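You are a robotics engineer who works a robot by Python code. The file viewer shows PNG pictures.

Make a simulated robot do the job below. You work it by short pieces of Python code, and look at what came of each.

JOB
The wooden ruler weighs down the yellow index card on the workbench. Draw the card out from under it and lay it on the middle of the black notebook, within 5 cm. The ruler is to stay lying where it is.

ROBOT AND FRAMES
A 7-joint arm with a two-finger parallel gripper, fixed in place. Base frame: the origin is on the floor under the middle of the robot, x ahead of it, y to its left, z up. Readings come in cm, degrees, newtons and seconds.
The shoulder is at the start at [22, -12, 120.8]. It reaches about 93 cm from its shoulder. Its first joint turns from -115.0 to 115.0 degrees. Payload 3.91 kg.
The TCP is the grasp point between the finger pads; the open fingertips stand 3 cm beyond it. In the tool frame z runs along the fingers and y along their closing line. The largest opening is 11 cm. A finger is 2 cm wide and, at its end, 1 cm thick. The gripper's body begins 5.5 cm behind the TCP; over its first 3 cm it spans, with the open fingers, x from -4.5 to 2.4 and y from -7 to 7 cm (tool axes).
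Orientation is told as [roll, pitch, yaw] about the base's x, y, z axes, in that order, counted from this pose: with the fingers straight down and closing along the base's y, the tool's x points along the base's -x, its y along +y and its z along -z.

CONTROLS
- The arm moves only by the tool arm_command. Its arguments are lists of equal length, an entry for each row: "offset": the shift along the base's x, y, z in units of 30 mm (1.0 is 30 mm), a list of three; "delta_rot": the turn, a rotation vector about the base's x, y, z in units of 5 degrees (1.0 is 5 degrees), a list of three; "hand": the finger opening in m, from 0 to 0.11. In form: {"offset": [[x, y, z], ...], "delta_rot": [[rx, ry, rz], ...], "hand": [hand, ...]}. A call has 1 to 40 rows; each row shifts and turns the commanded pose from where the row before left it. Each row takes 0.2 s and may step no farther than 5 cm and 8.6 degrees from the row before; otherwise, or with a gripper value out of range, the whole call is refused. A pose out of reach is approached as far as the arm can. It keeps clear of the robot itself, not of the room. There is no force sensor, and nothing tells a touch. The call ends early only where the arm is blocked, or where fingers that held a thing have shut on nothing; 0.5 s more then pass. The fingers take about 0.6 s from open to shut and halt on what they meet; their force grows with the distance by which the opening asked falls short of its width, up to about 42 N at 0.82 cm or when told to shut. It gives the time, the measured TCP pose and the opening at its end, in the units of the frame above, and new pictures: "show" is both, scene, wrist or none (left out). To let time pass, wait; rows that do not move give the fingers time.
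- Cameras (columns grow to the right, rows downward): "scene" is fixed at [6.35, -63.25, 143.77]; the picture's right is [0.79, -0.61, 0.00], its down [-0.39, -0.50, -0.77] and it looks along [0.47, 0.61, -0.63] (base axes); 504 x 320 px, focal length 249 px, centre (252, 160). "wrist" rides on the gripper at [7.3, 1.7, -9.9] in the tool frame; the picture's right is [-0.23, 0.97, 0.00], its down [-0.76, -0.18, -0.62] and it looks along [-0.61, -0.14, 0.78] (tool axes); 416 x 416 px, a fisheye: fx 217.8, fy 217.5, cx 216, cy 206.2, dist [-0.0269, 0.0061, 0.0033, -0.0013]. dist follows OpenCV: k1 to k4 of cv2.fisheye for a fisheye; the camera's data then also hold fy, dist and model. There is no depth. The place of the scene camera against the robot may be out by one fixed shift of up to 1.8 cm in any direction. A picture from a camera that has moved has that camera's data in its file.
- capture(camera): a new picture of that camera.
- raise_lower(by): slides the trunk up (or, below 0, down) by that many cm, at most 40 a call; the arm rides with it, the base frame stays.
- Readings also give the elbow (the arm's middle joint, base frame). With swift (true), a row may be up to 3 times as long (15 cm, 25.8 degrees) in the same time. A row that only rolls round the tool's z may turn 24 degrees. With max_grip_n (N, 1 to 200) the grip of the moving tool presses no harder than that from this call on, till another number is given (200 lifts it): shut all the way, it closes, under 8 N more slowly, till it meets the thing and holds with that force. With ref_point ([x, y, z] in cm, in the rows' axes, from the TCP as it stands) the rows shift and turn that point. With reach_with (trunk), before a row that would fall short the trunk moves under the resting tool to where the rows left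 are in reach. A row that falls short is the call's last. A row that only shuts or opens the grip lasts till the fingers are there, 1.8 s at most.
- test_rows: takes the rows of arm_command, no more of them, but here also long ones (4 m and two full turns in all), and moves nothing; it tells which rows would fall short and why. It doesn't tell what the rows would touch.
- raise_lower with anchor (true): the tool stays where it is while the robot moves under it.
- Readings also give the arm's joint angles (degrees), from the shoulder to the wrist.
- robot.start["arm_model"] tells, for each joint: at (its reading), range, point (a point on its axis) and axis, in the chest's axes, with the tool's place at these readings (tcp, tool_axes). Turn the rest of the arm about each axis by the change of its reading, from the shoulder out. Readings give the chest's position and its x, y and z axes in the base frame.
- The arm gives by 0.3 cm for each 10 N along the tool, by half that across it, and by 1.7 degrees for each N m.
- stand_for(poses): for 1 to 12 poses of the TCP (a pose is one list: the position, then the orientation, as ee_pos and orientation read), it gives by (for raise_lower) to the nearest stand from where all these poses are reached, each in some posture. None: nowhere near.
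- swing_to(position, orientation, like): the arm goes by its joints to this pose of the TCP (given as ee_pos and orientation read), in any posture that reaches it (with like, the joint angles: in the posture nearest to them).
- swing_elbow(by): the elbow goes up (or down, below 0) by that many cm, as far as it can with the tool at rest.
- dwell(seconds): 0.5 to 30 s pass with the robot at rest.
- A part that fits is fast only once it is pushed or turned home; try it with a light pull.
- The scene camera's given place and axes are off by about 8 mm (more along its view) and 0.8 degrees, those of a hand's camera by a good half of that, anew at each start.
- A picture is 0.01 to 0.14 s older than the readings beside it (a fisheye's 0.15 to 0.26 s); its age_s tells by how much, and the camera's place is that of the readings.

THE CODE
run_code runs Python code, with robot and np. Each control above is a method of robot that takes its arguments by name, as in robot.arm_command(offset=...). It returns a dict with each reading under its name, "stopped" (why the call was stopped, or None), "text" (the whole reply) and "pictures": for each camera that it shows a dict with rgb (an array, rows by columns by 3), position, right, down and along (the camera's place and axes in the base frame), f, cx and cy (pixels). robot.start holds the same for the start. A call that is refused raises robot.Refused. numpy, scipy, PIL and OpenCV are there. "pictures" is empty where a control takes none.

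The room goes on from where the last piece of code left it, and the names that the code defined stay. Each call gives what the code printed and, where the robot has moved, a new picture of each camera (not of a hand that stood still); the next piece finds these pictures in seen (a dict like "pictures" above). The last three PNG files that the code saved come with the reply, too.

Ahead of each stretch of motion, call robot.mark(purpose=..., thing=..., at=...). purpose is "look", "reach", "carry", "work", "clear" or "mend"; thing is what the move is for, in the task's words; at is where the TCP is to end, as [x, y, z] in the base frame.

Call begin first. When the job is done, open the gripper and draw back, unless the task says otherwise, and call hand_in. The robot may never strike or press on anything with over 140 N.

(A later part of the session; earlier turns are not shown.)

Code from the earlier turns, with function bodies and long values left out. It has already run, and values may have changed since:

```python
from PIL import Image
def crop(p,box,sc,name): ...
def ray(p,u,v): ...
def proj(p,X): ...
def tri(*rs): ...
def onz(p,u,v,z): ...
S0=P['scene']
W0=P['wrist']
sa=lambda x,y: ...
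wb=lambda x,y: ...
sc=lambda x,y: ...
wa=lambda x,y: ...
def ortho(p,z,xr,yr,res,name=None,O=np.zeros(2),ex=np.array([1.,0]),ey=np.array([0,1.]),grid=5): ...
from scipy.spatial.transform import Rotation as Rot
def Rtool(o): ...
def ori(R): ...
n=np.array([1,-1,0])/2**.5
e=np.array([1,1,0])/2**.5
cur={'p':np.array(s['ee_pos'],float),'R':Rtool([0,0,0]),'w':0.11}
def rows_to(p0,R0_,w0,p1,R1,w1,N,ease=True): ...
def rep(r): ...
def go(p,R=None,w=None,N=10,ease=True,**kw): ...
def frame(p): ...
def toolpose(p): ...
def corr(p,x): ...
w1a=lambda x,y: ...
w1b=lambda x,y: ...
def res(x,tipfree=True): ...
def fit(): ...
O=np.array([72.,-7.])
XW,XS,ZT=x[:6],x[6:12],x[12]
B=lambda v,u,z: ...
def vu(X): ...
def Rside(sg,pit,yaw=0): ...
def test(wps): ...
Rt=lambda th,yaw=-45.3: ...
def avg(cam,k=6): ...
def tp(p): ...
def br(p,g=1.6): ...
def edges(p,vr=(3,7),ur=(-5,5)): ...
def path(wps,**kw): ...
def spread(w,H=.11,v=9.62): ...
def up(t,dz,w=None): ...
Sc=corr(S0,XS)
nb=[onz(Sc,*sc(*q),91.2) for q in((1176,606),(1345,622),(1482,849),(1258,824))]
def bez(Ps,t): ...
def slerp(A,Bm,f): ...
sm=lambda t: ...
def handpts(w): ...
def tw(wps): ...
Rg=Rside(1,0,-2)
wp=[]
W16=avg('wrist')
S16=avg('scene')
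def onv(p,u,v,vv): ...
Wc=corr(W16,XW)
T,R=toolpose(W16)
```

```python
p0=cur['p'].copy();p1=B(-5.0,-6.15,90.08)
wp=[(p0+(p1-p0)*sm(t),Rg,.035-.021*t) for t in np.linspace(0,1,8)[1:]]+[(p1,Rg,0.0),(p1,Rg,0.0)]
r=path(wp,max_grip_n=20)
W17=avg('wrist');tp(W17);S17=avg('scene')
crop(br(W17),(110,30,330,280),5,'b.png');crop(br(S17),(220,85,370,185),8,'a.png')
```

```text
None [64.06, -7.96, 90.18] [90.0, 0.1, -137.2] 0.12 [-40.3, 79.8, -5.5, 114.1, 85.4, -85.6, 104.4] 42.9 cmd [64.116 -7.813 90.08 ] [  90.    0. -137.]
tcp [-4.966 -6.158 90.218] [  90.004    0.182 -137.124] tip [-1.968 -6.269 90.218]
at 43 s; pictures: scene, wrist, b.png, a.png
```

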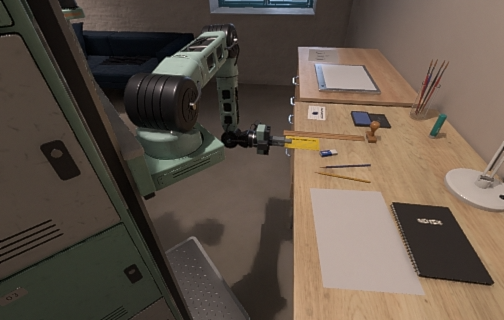

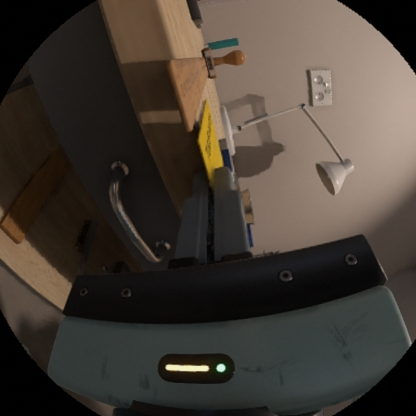

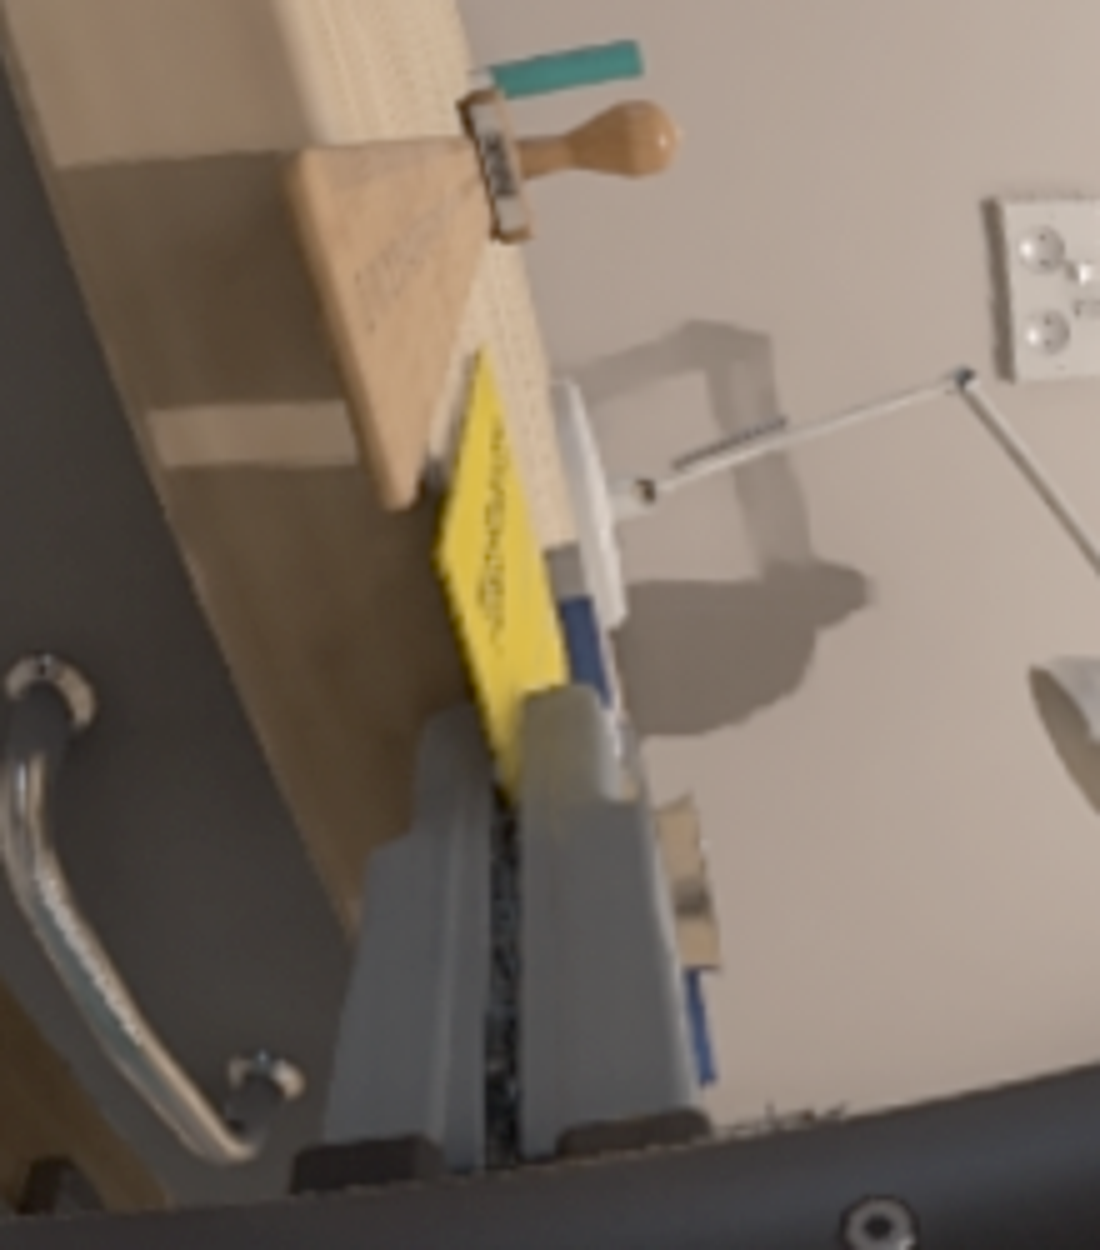

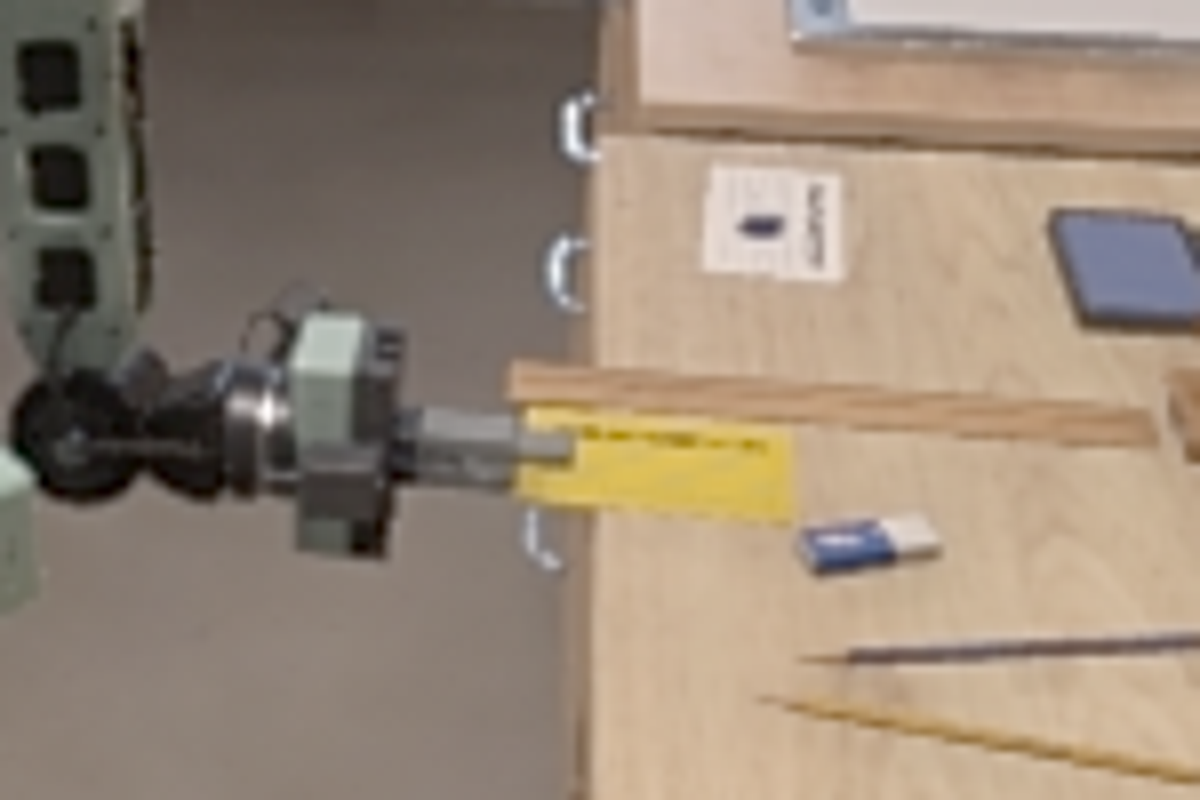

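```python
Rl=Rside(1,30,0);p0=cur['p'].copy();p1=B(28.3,-43.7,100.2)
wp=[]
for t in np.linspace(0,1,25)[1:]:
    f=.12*t+.88*sm(t)
    wp.append((bez([p0,B(-5.3,-6.5,103),B(0,-25,108),B(25,-43.7,107),p1],f),slerp(Rg,Rl,sm((t-.2)/.7)),0.0))
cardp=np.array([(x,0,z) for x in(-3.6,4.1) for z in(.4,13.2)])
for p,R,w in wp:
    X=np.array([vu(p+R@q) for q in np.r_[handpts(0),cardp]])
    print(round(float(np.hypot(np.maximum(0,-1.3-X[:,0]),np.maximum(0,X[:,2]-90.)).min()),1),end=' ')
tw(wp)
robot.mark(purpose='carry',thing='yellow index card',at=p1.tolist())
r=path(wp)
W18=avg('wrist');tp(W18);S18=avg('scene')
crop(br(W18),(60,0,380,300),4,'b.png');crop(br(S18),(344,150,504,300),7,'a.png')
```

```text
0.5 0.8 1.6 2.9 4.1 5.4 6.9 7.7 7.6 7.8 8.3 9.1 9.9 10.4 10.6 9.8 8.8 7.7 6.6 5.7 4.9 4.3 3.8 3.6 max step 4.645070600807056 2.8025671450853116 would fall short: row 11, 12, 13, 14 (row 11: joint 4 at its end (1 is at the shoulder); short by 2.8 cm and 2.0 degrees; another posture of the arm reaches the last pose; with reach_with the robot looks for a place from which the rows are in reach)
None [59.82, -22.41, 103.6] [82.4, -0.1, -136.7] 0.15 [-28.9, 58.5, -17.2, 146.6, 59.2, -80.6, 118.0] 45.4 cmd [ 61.111 -57.912 100.2  ] [  60.    0. -135.]
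tcp [  2.294 -19.345 103.594] [  82.474    0.006 -136.681] tip [  5.267 -19.432 103.202]
at 45 s; pictures: scene, wrist, b.png, a.png
```

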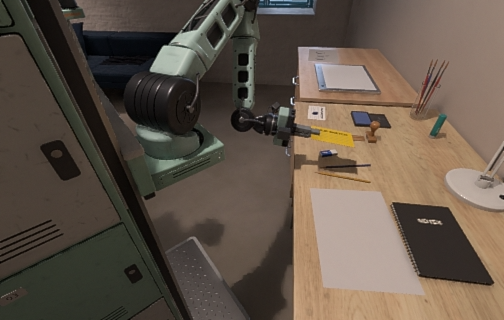

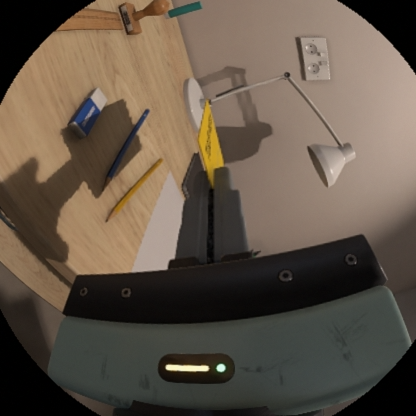

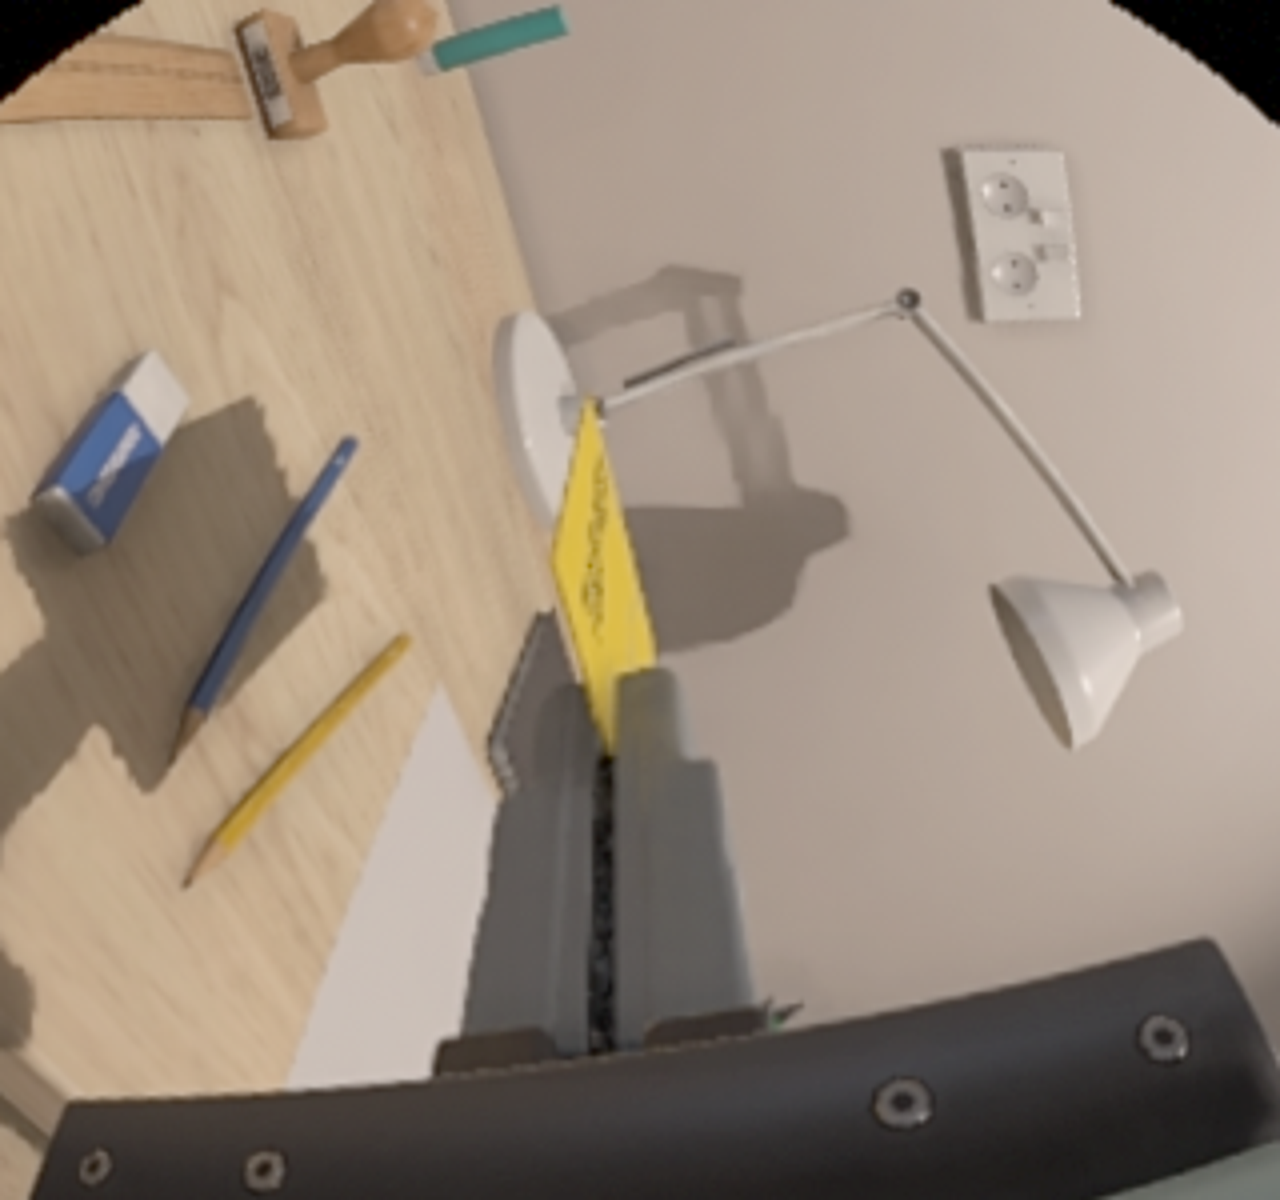

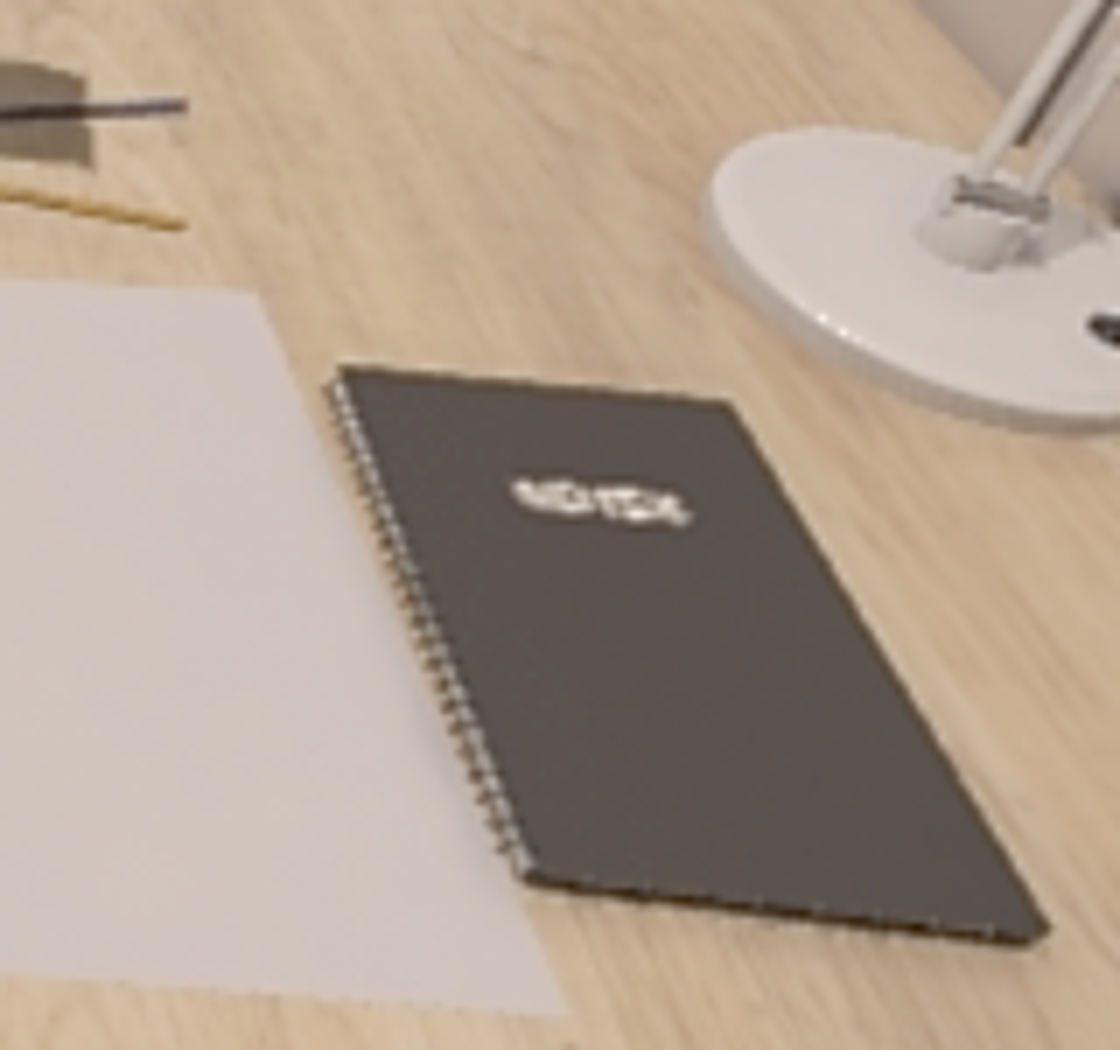

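```python
print(r['text']);print('row 11',vu(wp[10][0]),ori(wp[10][1]),'row10',vu(wp[9][0]))
print('lamp rim',*[vu(tri(ray(corr(W16,XW),*sc(*a)),ray(corr(W18,XW),60+b[0]/4-.5,b[1]/4-.5))[0]) for a,b in(((936,478),(992,585)),((991,563),(1075,749)))])
T,R=toolpose(W18);cur.update(p=T-np.array([0,0,.1]),R=R)
p0=cur['p'].copy();Ra=R
wp=[]
for t in np.linspace(0,1,19)[1:]:
    f=sm(t)
    wp.append((bez([p0,B(13,-24,104),B(24,-40,104),p1],f),slerp(Ra,Rl,f),0.0))
for p,R,w in wp:
    X=np.array([vu(p+R@q) for q in np.r_[handpts(0),cardp]]);print(round(X[:,2].min()-90,1),end=' ')
tw(wp)
```

```text
clock: 45.4
ee_pos: [59.82, -22.41, 103.6]
orientation: [82.4, -0.1, -136.7]
width: 0.15
joint angles: [-28.9, 58.5, -17.2, 146.6, 59.2, -80.6, 118.0]
elbow: [52.65, 3.87, 137.46]
out of reach, approached as far as the arm can: row 11 (row 11: joint 4 at its end (1 is at the shoulder); short by 2.8 cm and 2.0 degrees)
joints allow a turn about the tool's z of: [70.0, -360.0]
trunk travel left (down, up): [-78.3, 20.7]
chest position: [22.1, -0.02, 120.7]
chest axes: [[1.0, 0.0003, -0.001], [-0.0003, 1.0, 0.0004], [0.001, -0.0004, 1.0]]
row 11 [  3.599 -21.563 104.175] [  80.999   -0.111 -136.404] row10 [  1.192 -18.243 103.17 ]
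lamp rim [ 47.66  -39.564 119.653] [ 37.798 -46.542 123.351]
7.3 7.4 7.5 7.7 7.9 8.2 8.4 8.5 8.6 8.5 7.8 6.9 6.1 5.3 4.6 4.1 3.7 3.6 max step 3.6121759329729928 1.9566336588981499 every row is in reach
at 45 s; pictures: scene, wrist
```

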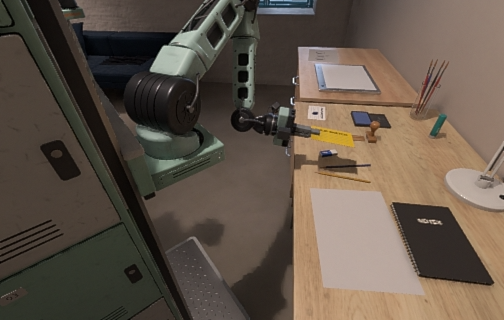

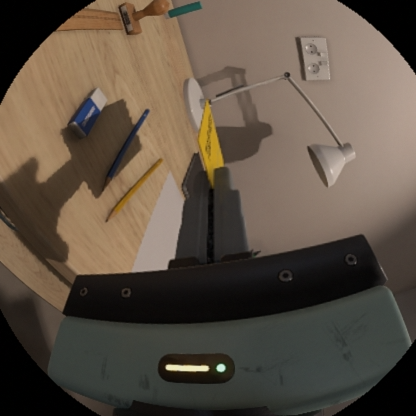

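```python
robot.mark(purpose='carry',thing='yellow index card',at=p1.tolist())
r=path(wp)
W19=avg('wrist');tp(W19);S19=avg('scene')
crop(br(W19),(60,0,380,300),4,'b.png');crop(br(S19),(344,150,504,300),7,'a.png')
```

```text
None [60.99, -57.62, 100.3] [60.3, -0.3, -134.9] 0.15 [19.4, 58.8, -39.0, 118.7, -16.2, -55.0, 129.2] 50.1 cmd [ 61.111 -57.912 100.2  ] [  60.    0. -135.]
tcp [ 28.019 -43.412 100.156] [  60.345   -0.478 -134.872] tip [ 30.626 -43.419  98.671]
at 50 s; pictures: scene, wrist, b.png, a.png
```

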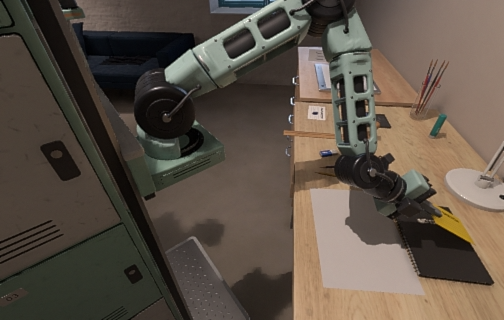

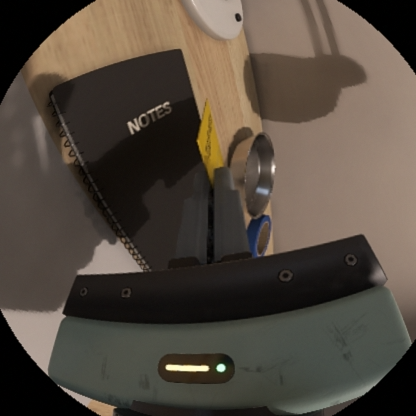

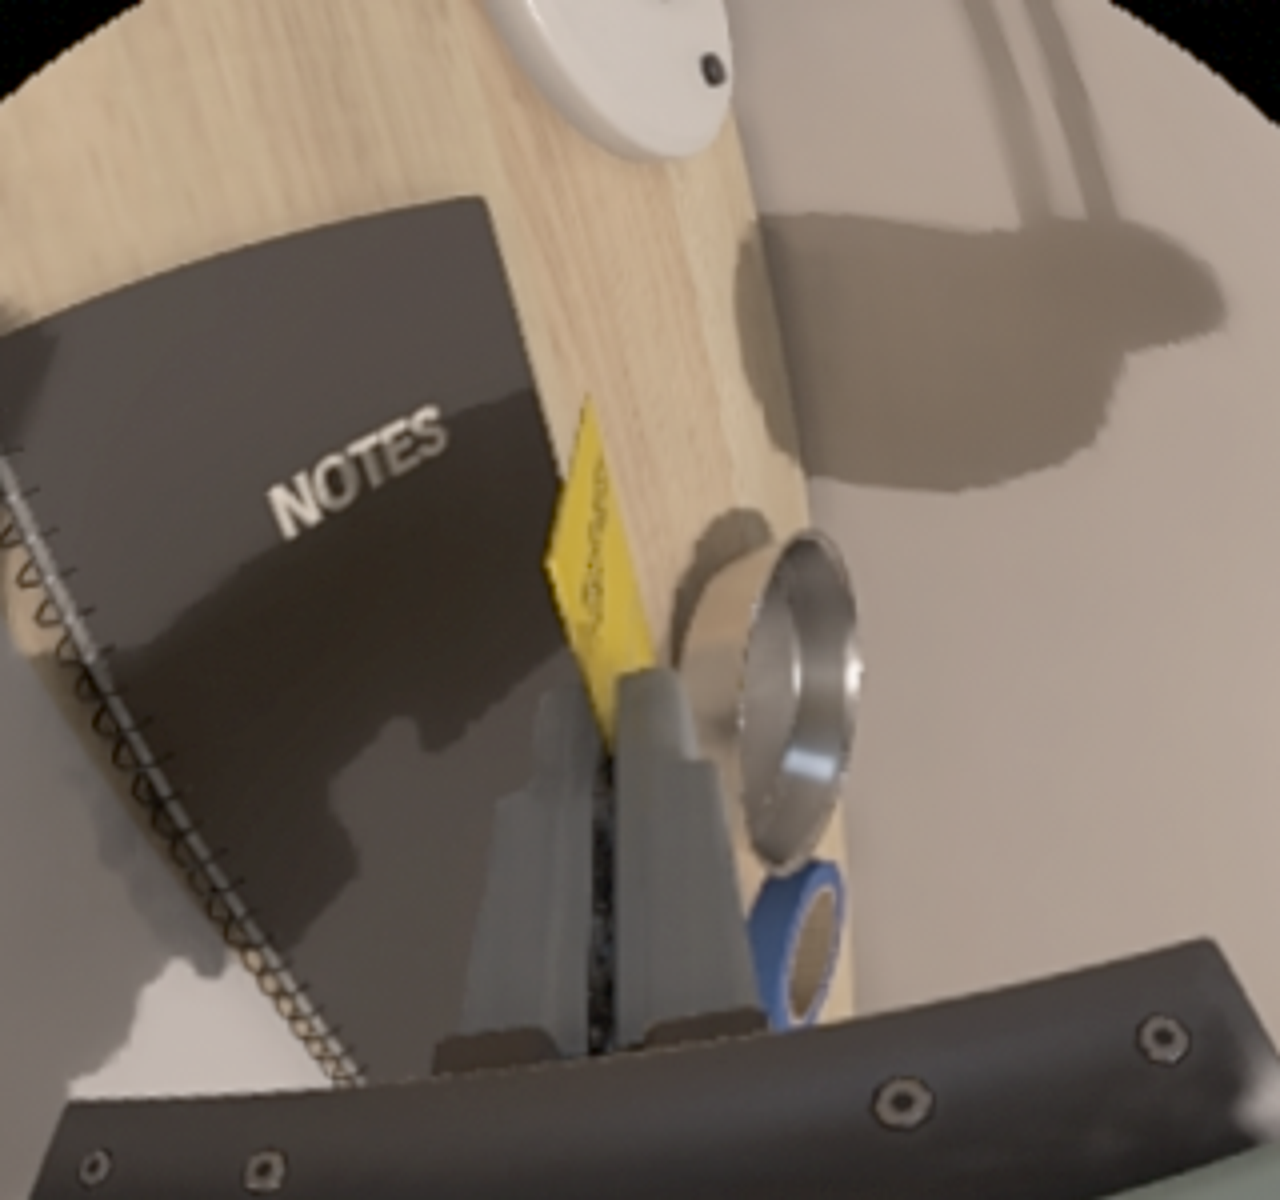

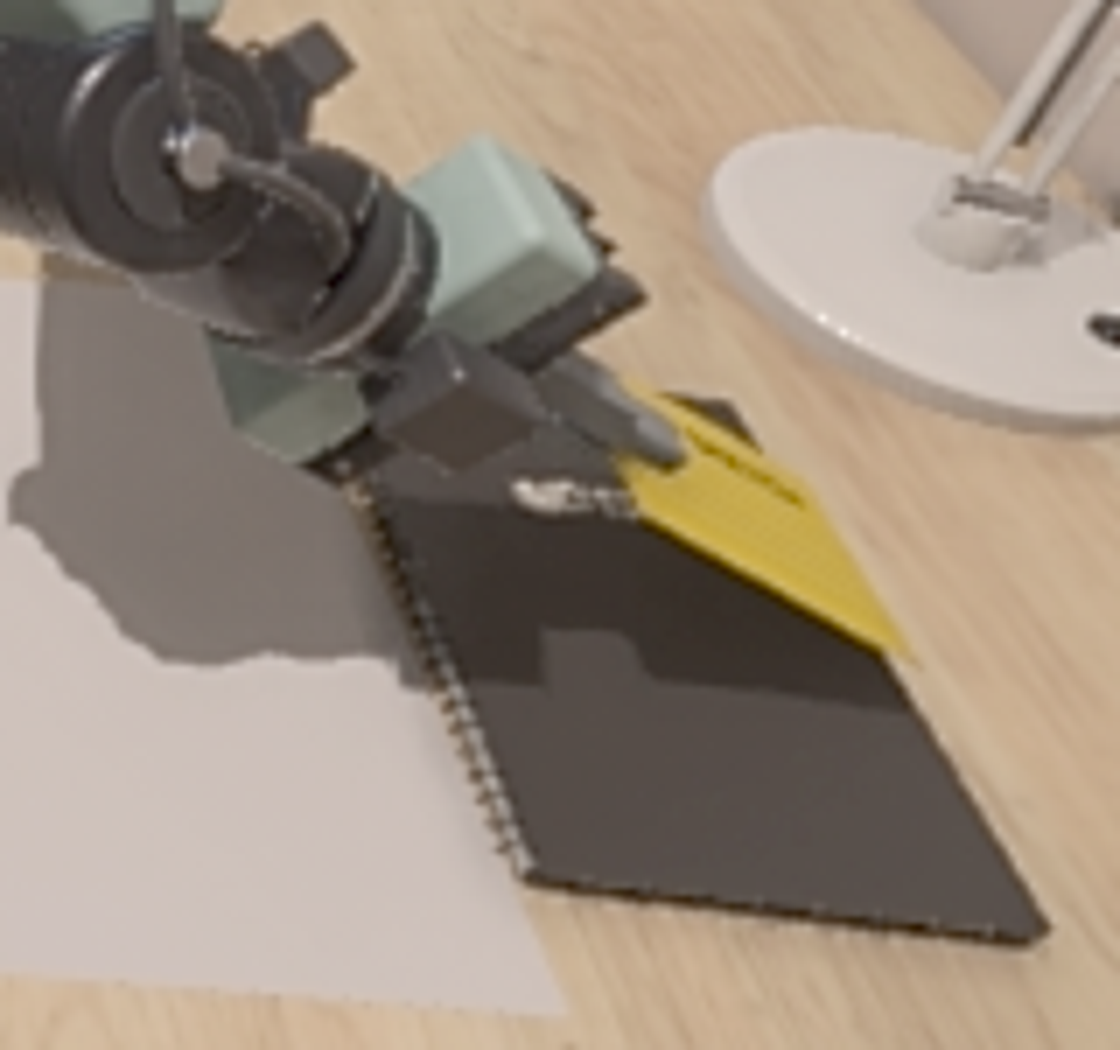

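```python
Wc=corr(W19,XW);Sc=corr(S19,XS);T,R=toolpose(W19)
w4=lambda x,y:(60+x/4-.5,y/4-.5);s7=lambda x,y:(344+x/7-.5,150+y/7-.5)
for k,a,b in(('nb far',w4(485,195),s7(732,401)),('nb near',(53,90),s7(341,366)),('text',w4(360,470),s7(601,502)),('card far',w4(589,390),s7(815,478))):
    X,er=tri(ray(Wc,*a),ray(Sc,*b));print(k,vu(X),er,R.T@(X-T))
ortho(br(Wc),91.2,(20,46),(-57,-29),.03,'a.png',O,n[:2],e[:2],grid=2);ortho(br(corr(S18,XS)),91.2,(20,46),(-57,-29),.03,'b.png',O,n[:2],e[:2],grid=2);
```

```text
nb far [ 40.436 -33.522  91.513] [np.float64(0.07165306537156248), np.float64(0.07165306537156532)] [ 9.934 -1.285 15.045]
nb near [ 25.953 -33.755  91.759] [np.float64(0.08069654452142501), np.float64(0.08069654452143549)] [ 9.731 -8.238  2.338]
text [ 33.434 -39.216  91.523] [np.float64(0.0883821367200718), np.float64(0.08838213672007332)] [ 4.255 -4.788  8.967]
card far [ 39.366 -39.394  94.016] [np.float64(0.20066063394499603), np.float64(0.20066063394500544)] [ 4.044  0.313 12.889]
at 50 s; pictures: a.png, b.png
```

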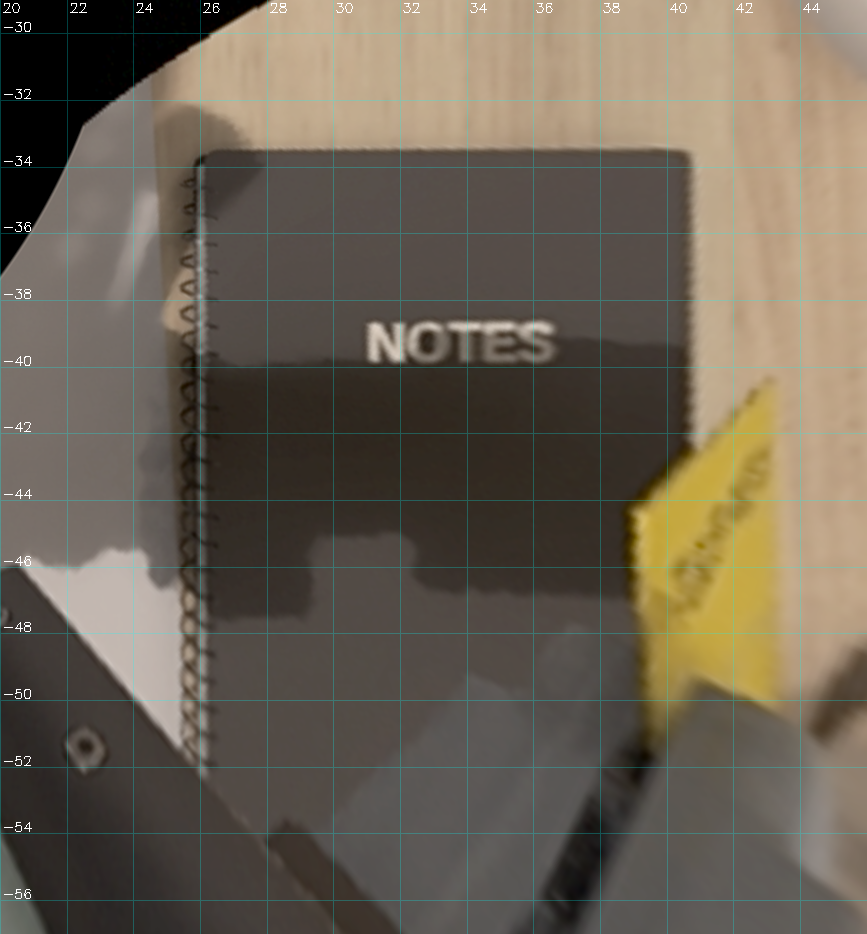

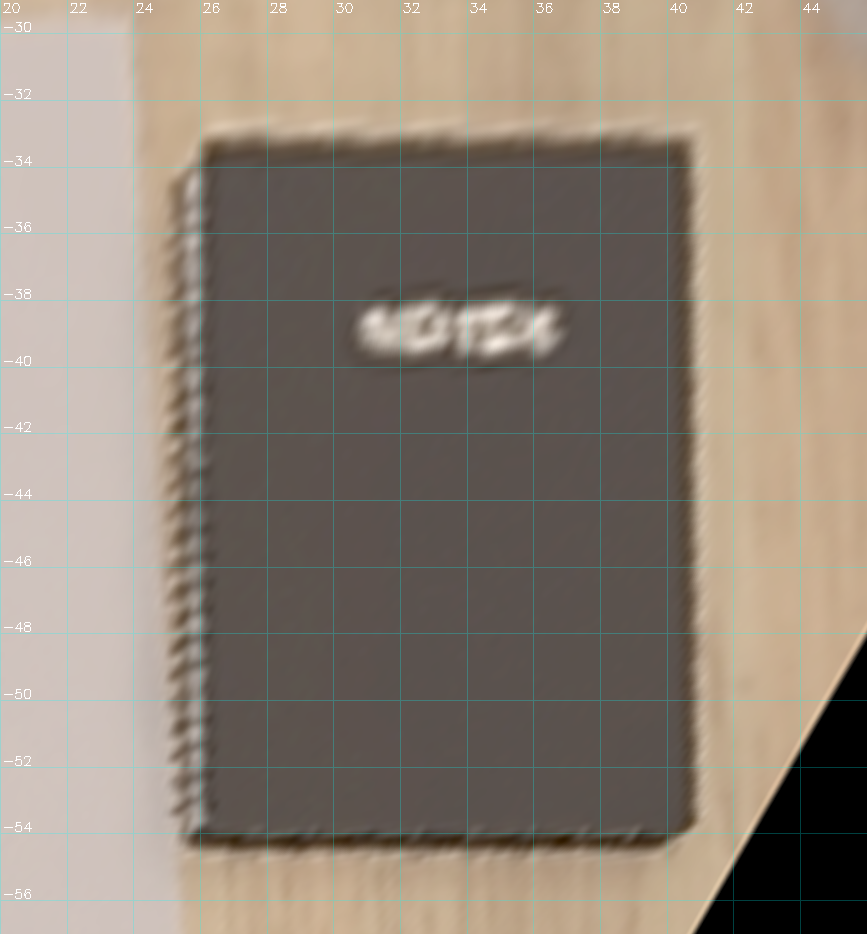

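```python
p0=cur['p'].copy();p1=B(28.65,-44.4,98.0);UU=-44.4
wp=[(p0+(p1-p0)*sm(t),Rl,0.0) for t in np.linspace(0,1,7)[1:]]+[(p1,Rl,0.0),(p1,Rl,.014)]
L0=vu(p1+Rl@[0,-.7,3]);print(L0)
def Lpose(v,z,pit,w): R=Rside(1,pit,0);return (B(v,UU,z)-R@[0,-w/2,3],R,w/100)
for t,w in zip(np.linspace(0,1,10)[1:],[1.4,1.4,1.75,2.1]+[2.1]*5):
    f=sm(t);wp.append(Lpose(L0[0]+(28.9-L0[0])*f,L0[2]+(92.6-L0[2])*f,30+8*f,w))
tw(wp)
```

```text
[ 30.898 -44.4    95.894]
max step 0.5982428412425733 1.3891854213354382 every row is in reach
at 50 s; pictures: scene, wrist
```

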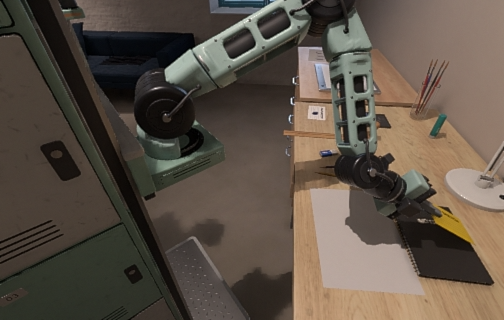

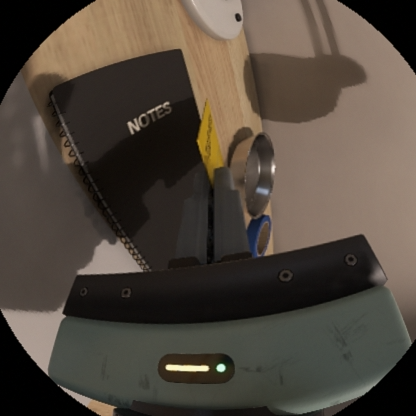

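```python
robot.mark(purpose='carry',thing='yellow index card',at=wp[-1][0].tolist())
r=path(wp)
W20=avg('wrist');tp(W20);S20=avg('scene')
crop(br(W20),(20,0,340,300),4,'b.png');crop(br(S20),(344,150,504,300),7,'a.png')
```

```text
None [59.66, -57.43, 95.36] [52.3, -0.2, -135.1] 2.12 [21.8, 62.1, -37.3, 116.3, -21.5, -50.2, 132.4] 54.2 cmd [ 59.825 -57.616  95.274] [  52.    0. -135.]
tcp [ 27.107 -44.373  95.396] [  52.342   -0.254 -134.96 ] tip [ 29.482 -44.38   93.563]
at 54 s; pictures: scene, wrist, b.png, a.png
```

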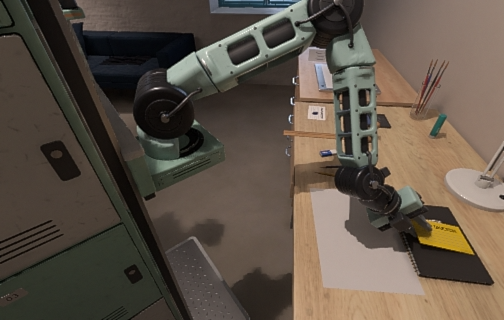

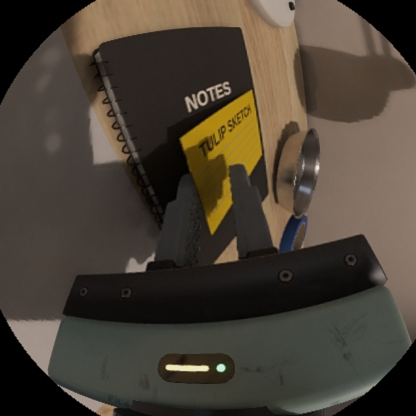

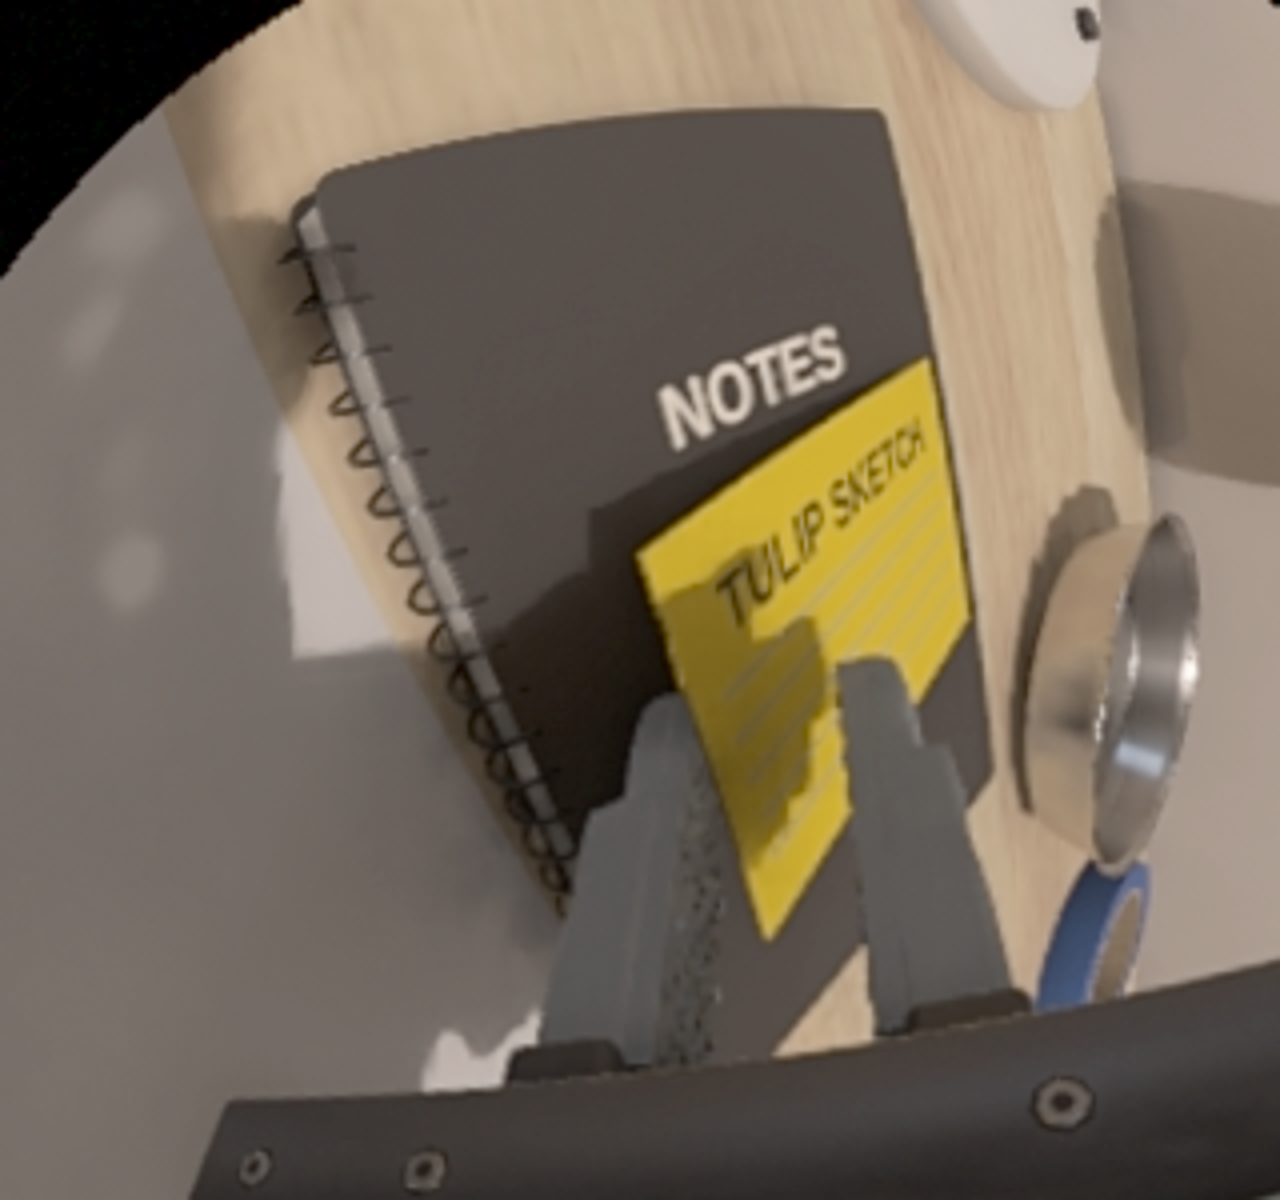

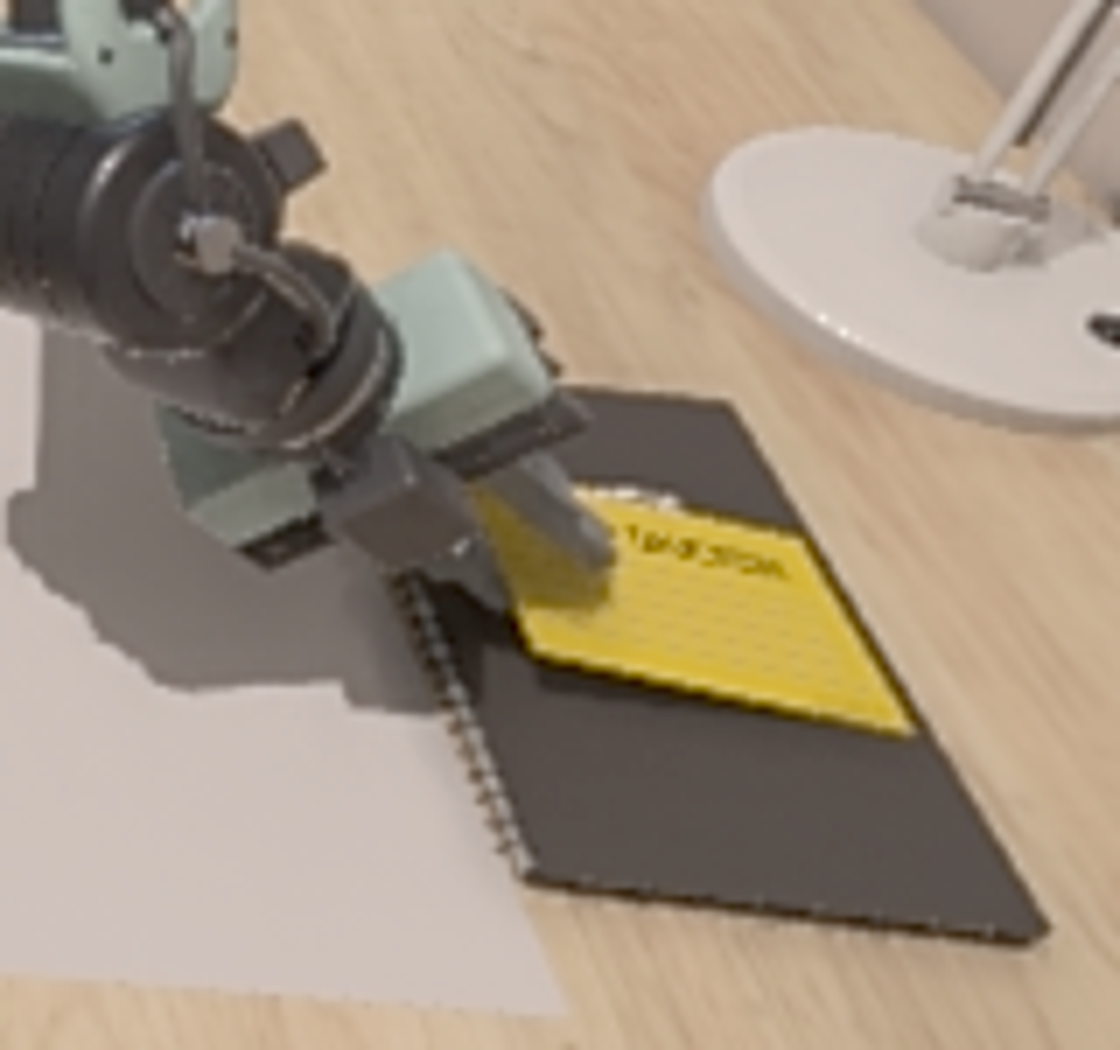

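```python
p1=cur['p']-n*3.2
robot.mark(purpose='clear',thing='yellow index card',at=p1.tolist())
r=go(p1,N=6)
W21=avg('wrist');S21=avg('scene')
crop(br(W21),(20,0,340,300),4,'b.png');crop(br(S21),(344,150,504,300),7,'a.png')
```

```text
None [57.47, -55.2, 95.39] [52.3, -0.2, -135.1] 2.12 [21.0, 61.2, -37.3, 122.2, -19.9, -54.6, 130.0] 55.8 cmd [ 57.563 -55.354  95.274] [  52.    0. -135.]
at 56 s; pictures: scene, wrist, b.png, a.png
```

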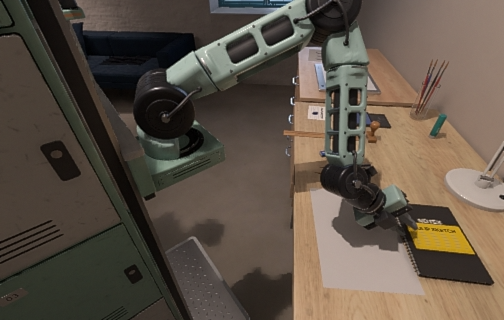

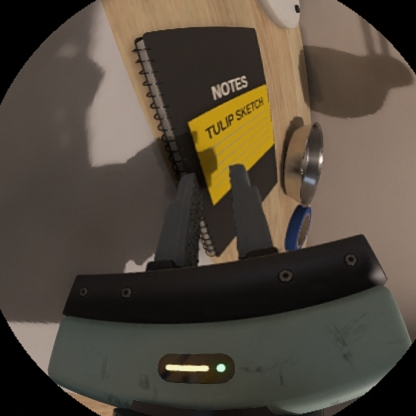

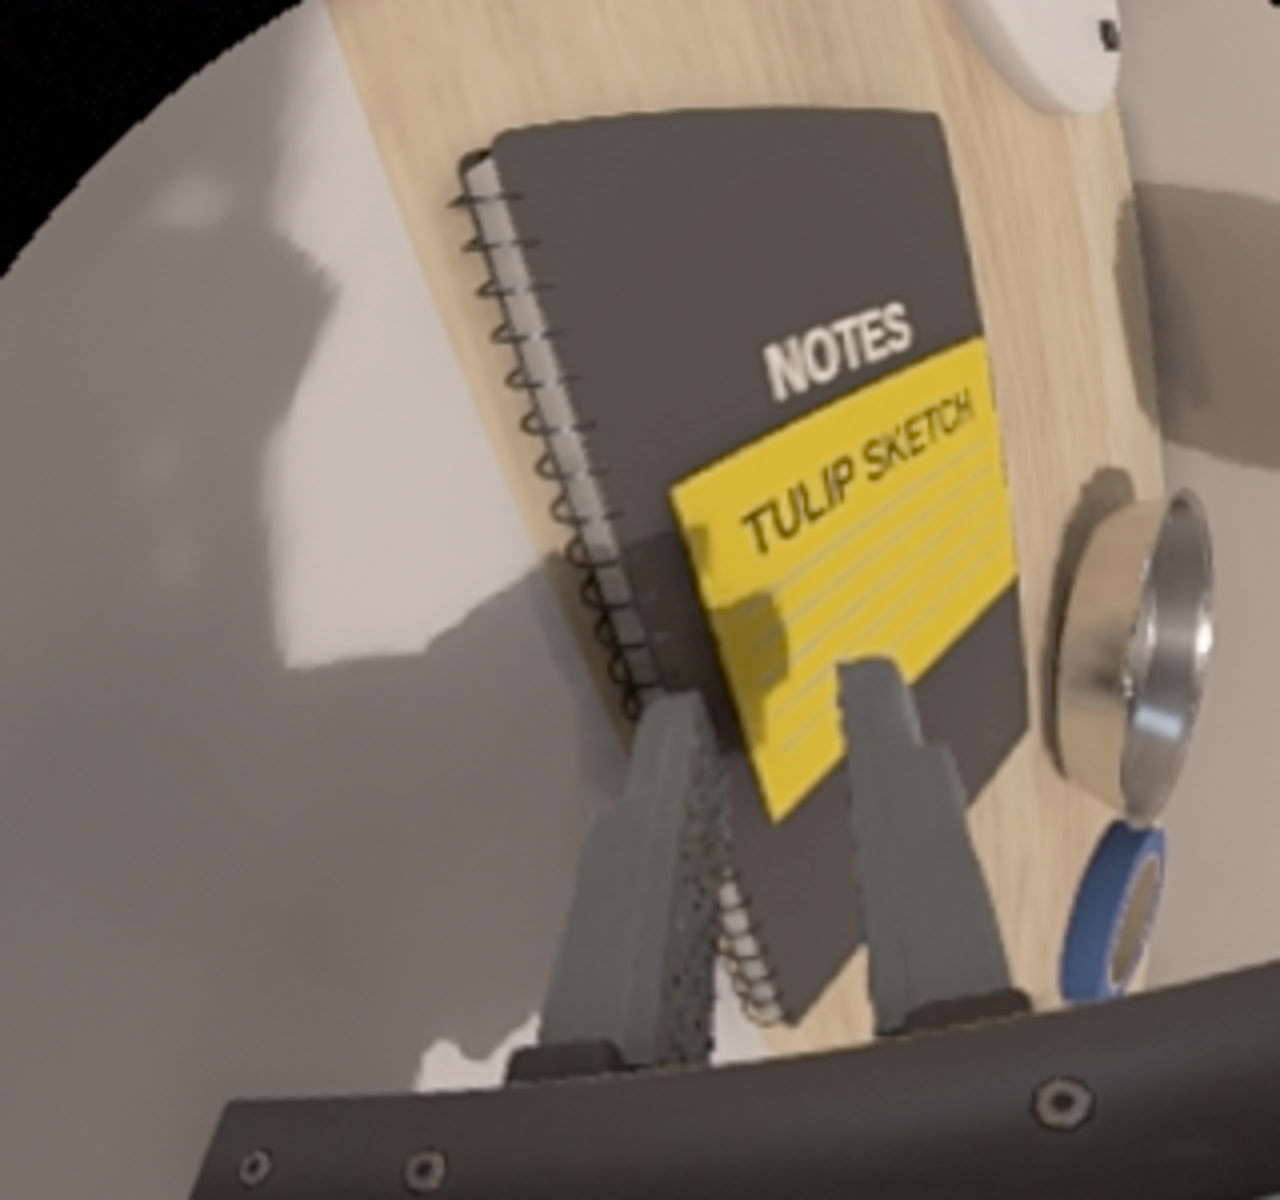

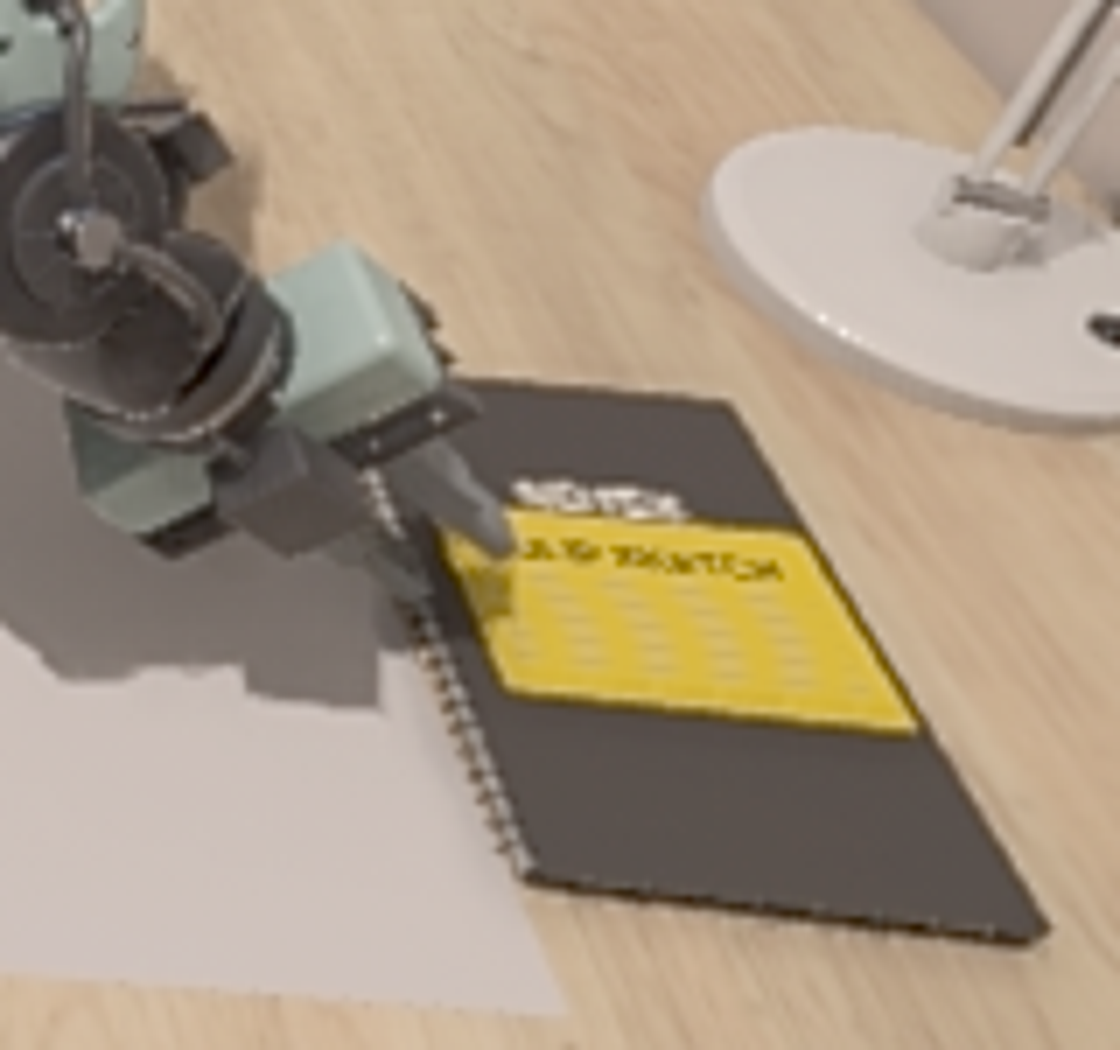

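```python
p0=cur['p'].copy();p1=B(15,-45,107)
wp=[(p0+(p1-p0)*sm(t),cur['R'],w) for t,w in zip(np.linspace(0,1,11)[1:],[.021]*4+[.04,.06,.08,.1,.11,.11])]
o,dr,_=rows_to(p0,cur['R'],0,p1,cur['R'],0,10);tx=robot.test_rows(offset=o,delta_rot=dr,hand=[x[2] for x in wp])['text'];print(tx)
if 'every row' in tx:
    robot.mark(purpose='clear',thing='yellow index card',at=p1.tolist())
    r=path(wp)
W22=avg('wrist');S22=avg('scene')
im=ortho(corr(S22,XS),91.4,(20,46),(-57,-29),.04,None,O,n[:2],e[:2],grid=0).astype(float)
ym=(im[...,1]-im[...,2])/(im.sum(-1)+1)>.22;km=(im.max(-1)<75)|ym;ym&=im[...,0]>110
for nm,m in(('card',ym),('notebook',km)):
    rr,cc=np.nonzero(m);print(nm,20+cc.mean()*.04,-29-rr.mean()*.04)
ortho(br(corr(S22,XS)),91.4,(20,46),(-57,-29),.04,'a.png',O,n[:2],e[:2],grid=2)
Image.fromarray(np.vstack([ortho(corr(p,XS),90.3,(-8,32),(-15,6),.06,None,O,n[:2],e[:2],grid=2) for p in(S0,S18,S22)])).save('b.png')
```

```text
every row is in reach
None [50.66, -49.27, 107.11] [52.1, -0.3, -135.0] 10.97 [15.1, 39.3, -47.4, 142.0, -30.4, -53.5, 126.4] 58.1 cmd [ 50.787 -49.426 107.   ] [  52.    0. -135.]
card 33.96680396289351 -43.654100466320386
notebook 33.903926834281016 -44.909698861801346
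at 58 s; pictures: scene, wrist, a.png, b.png
```

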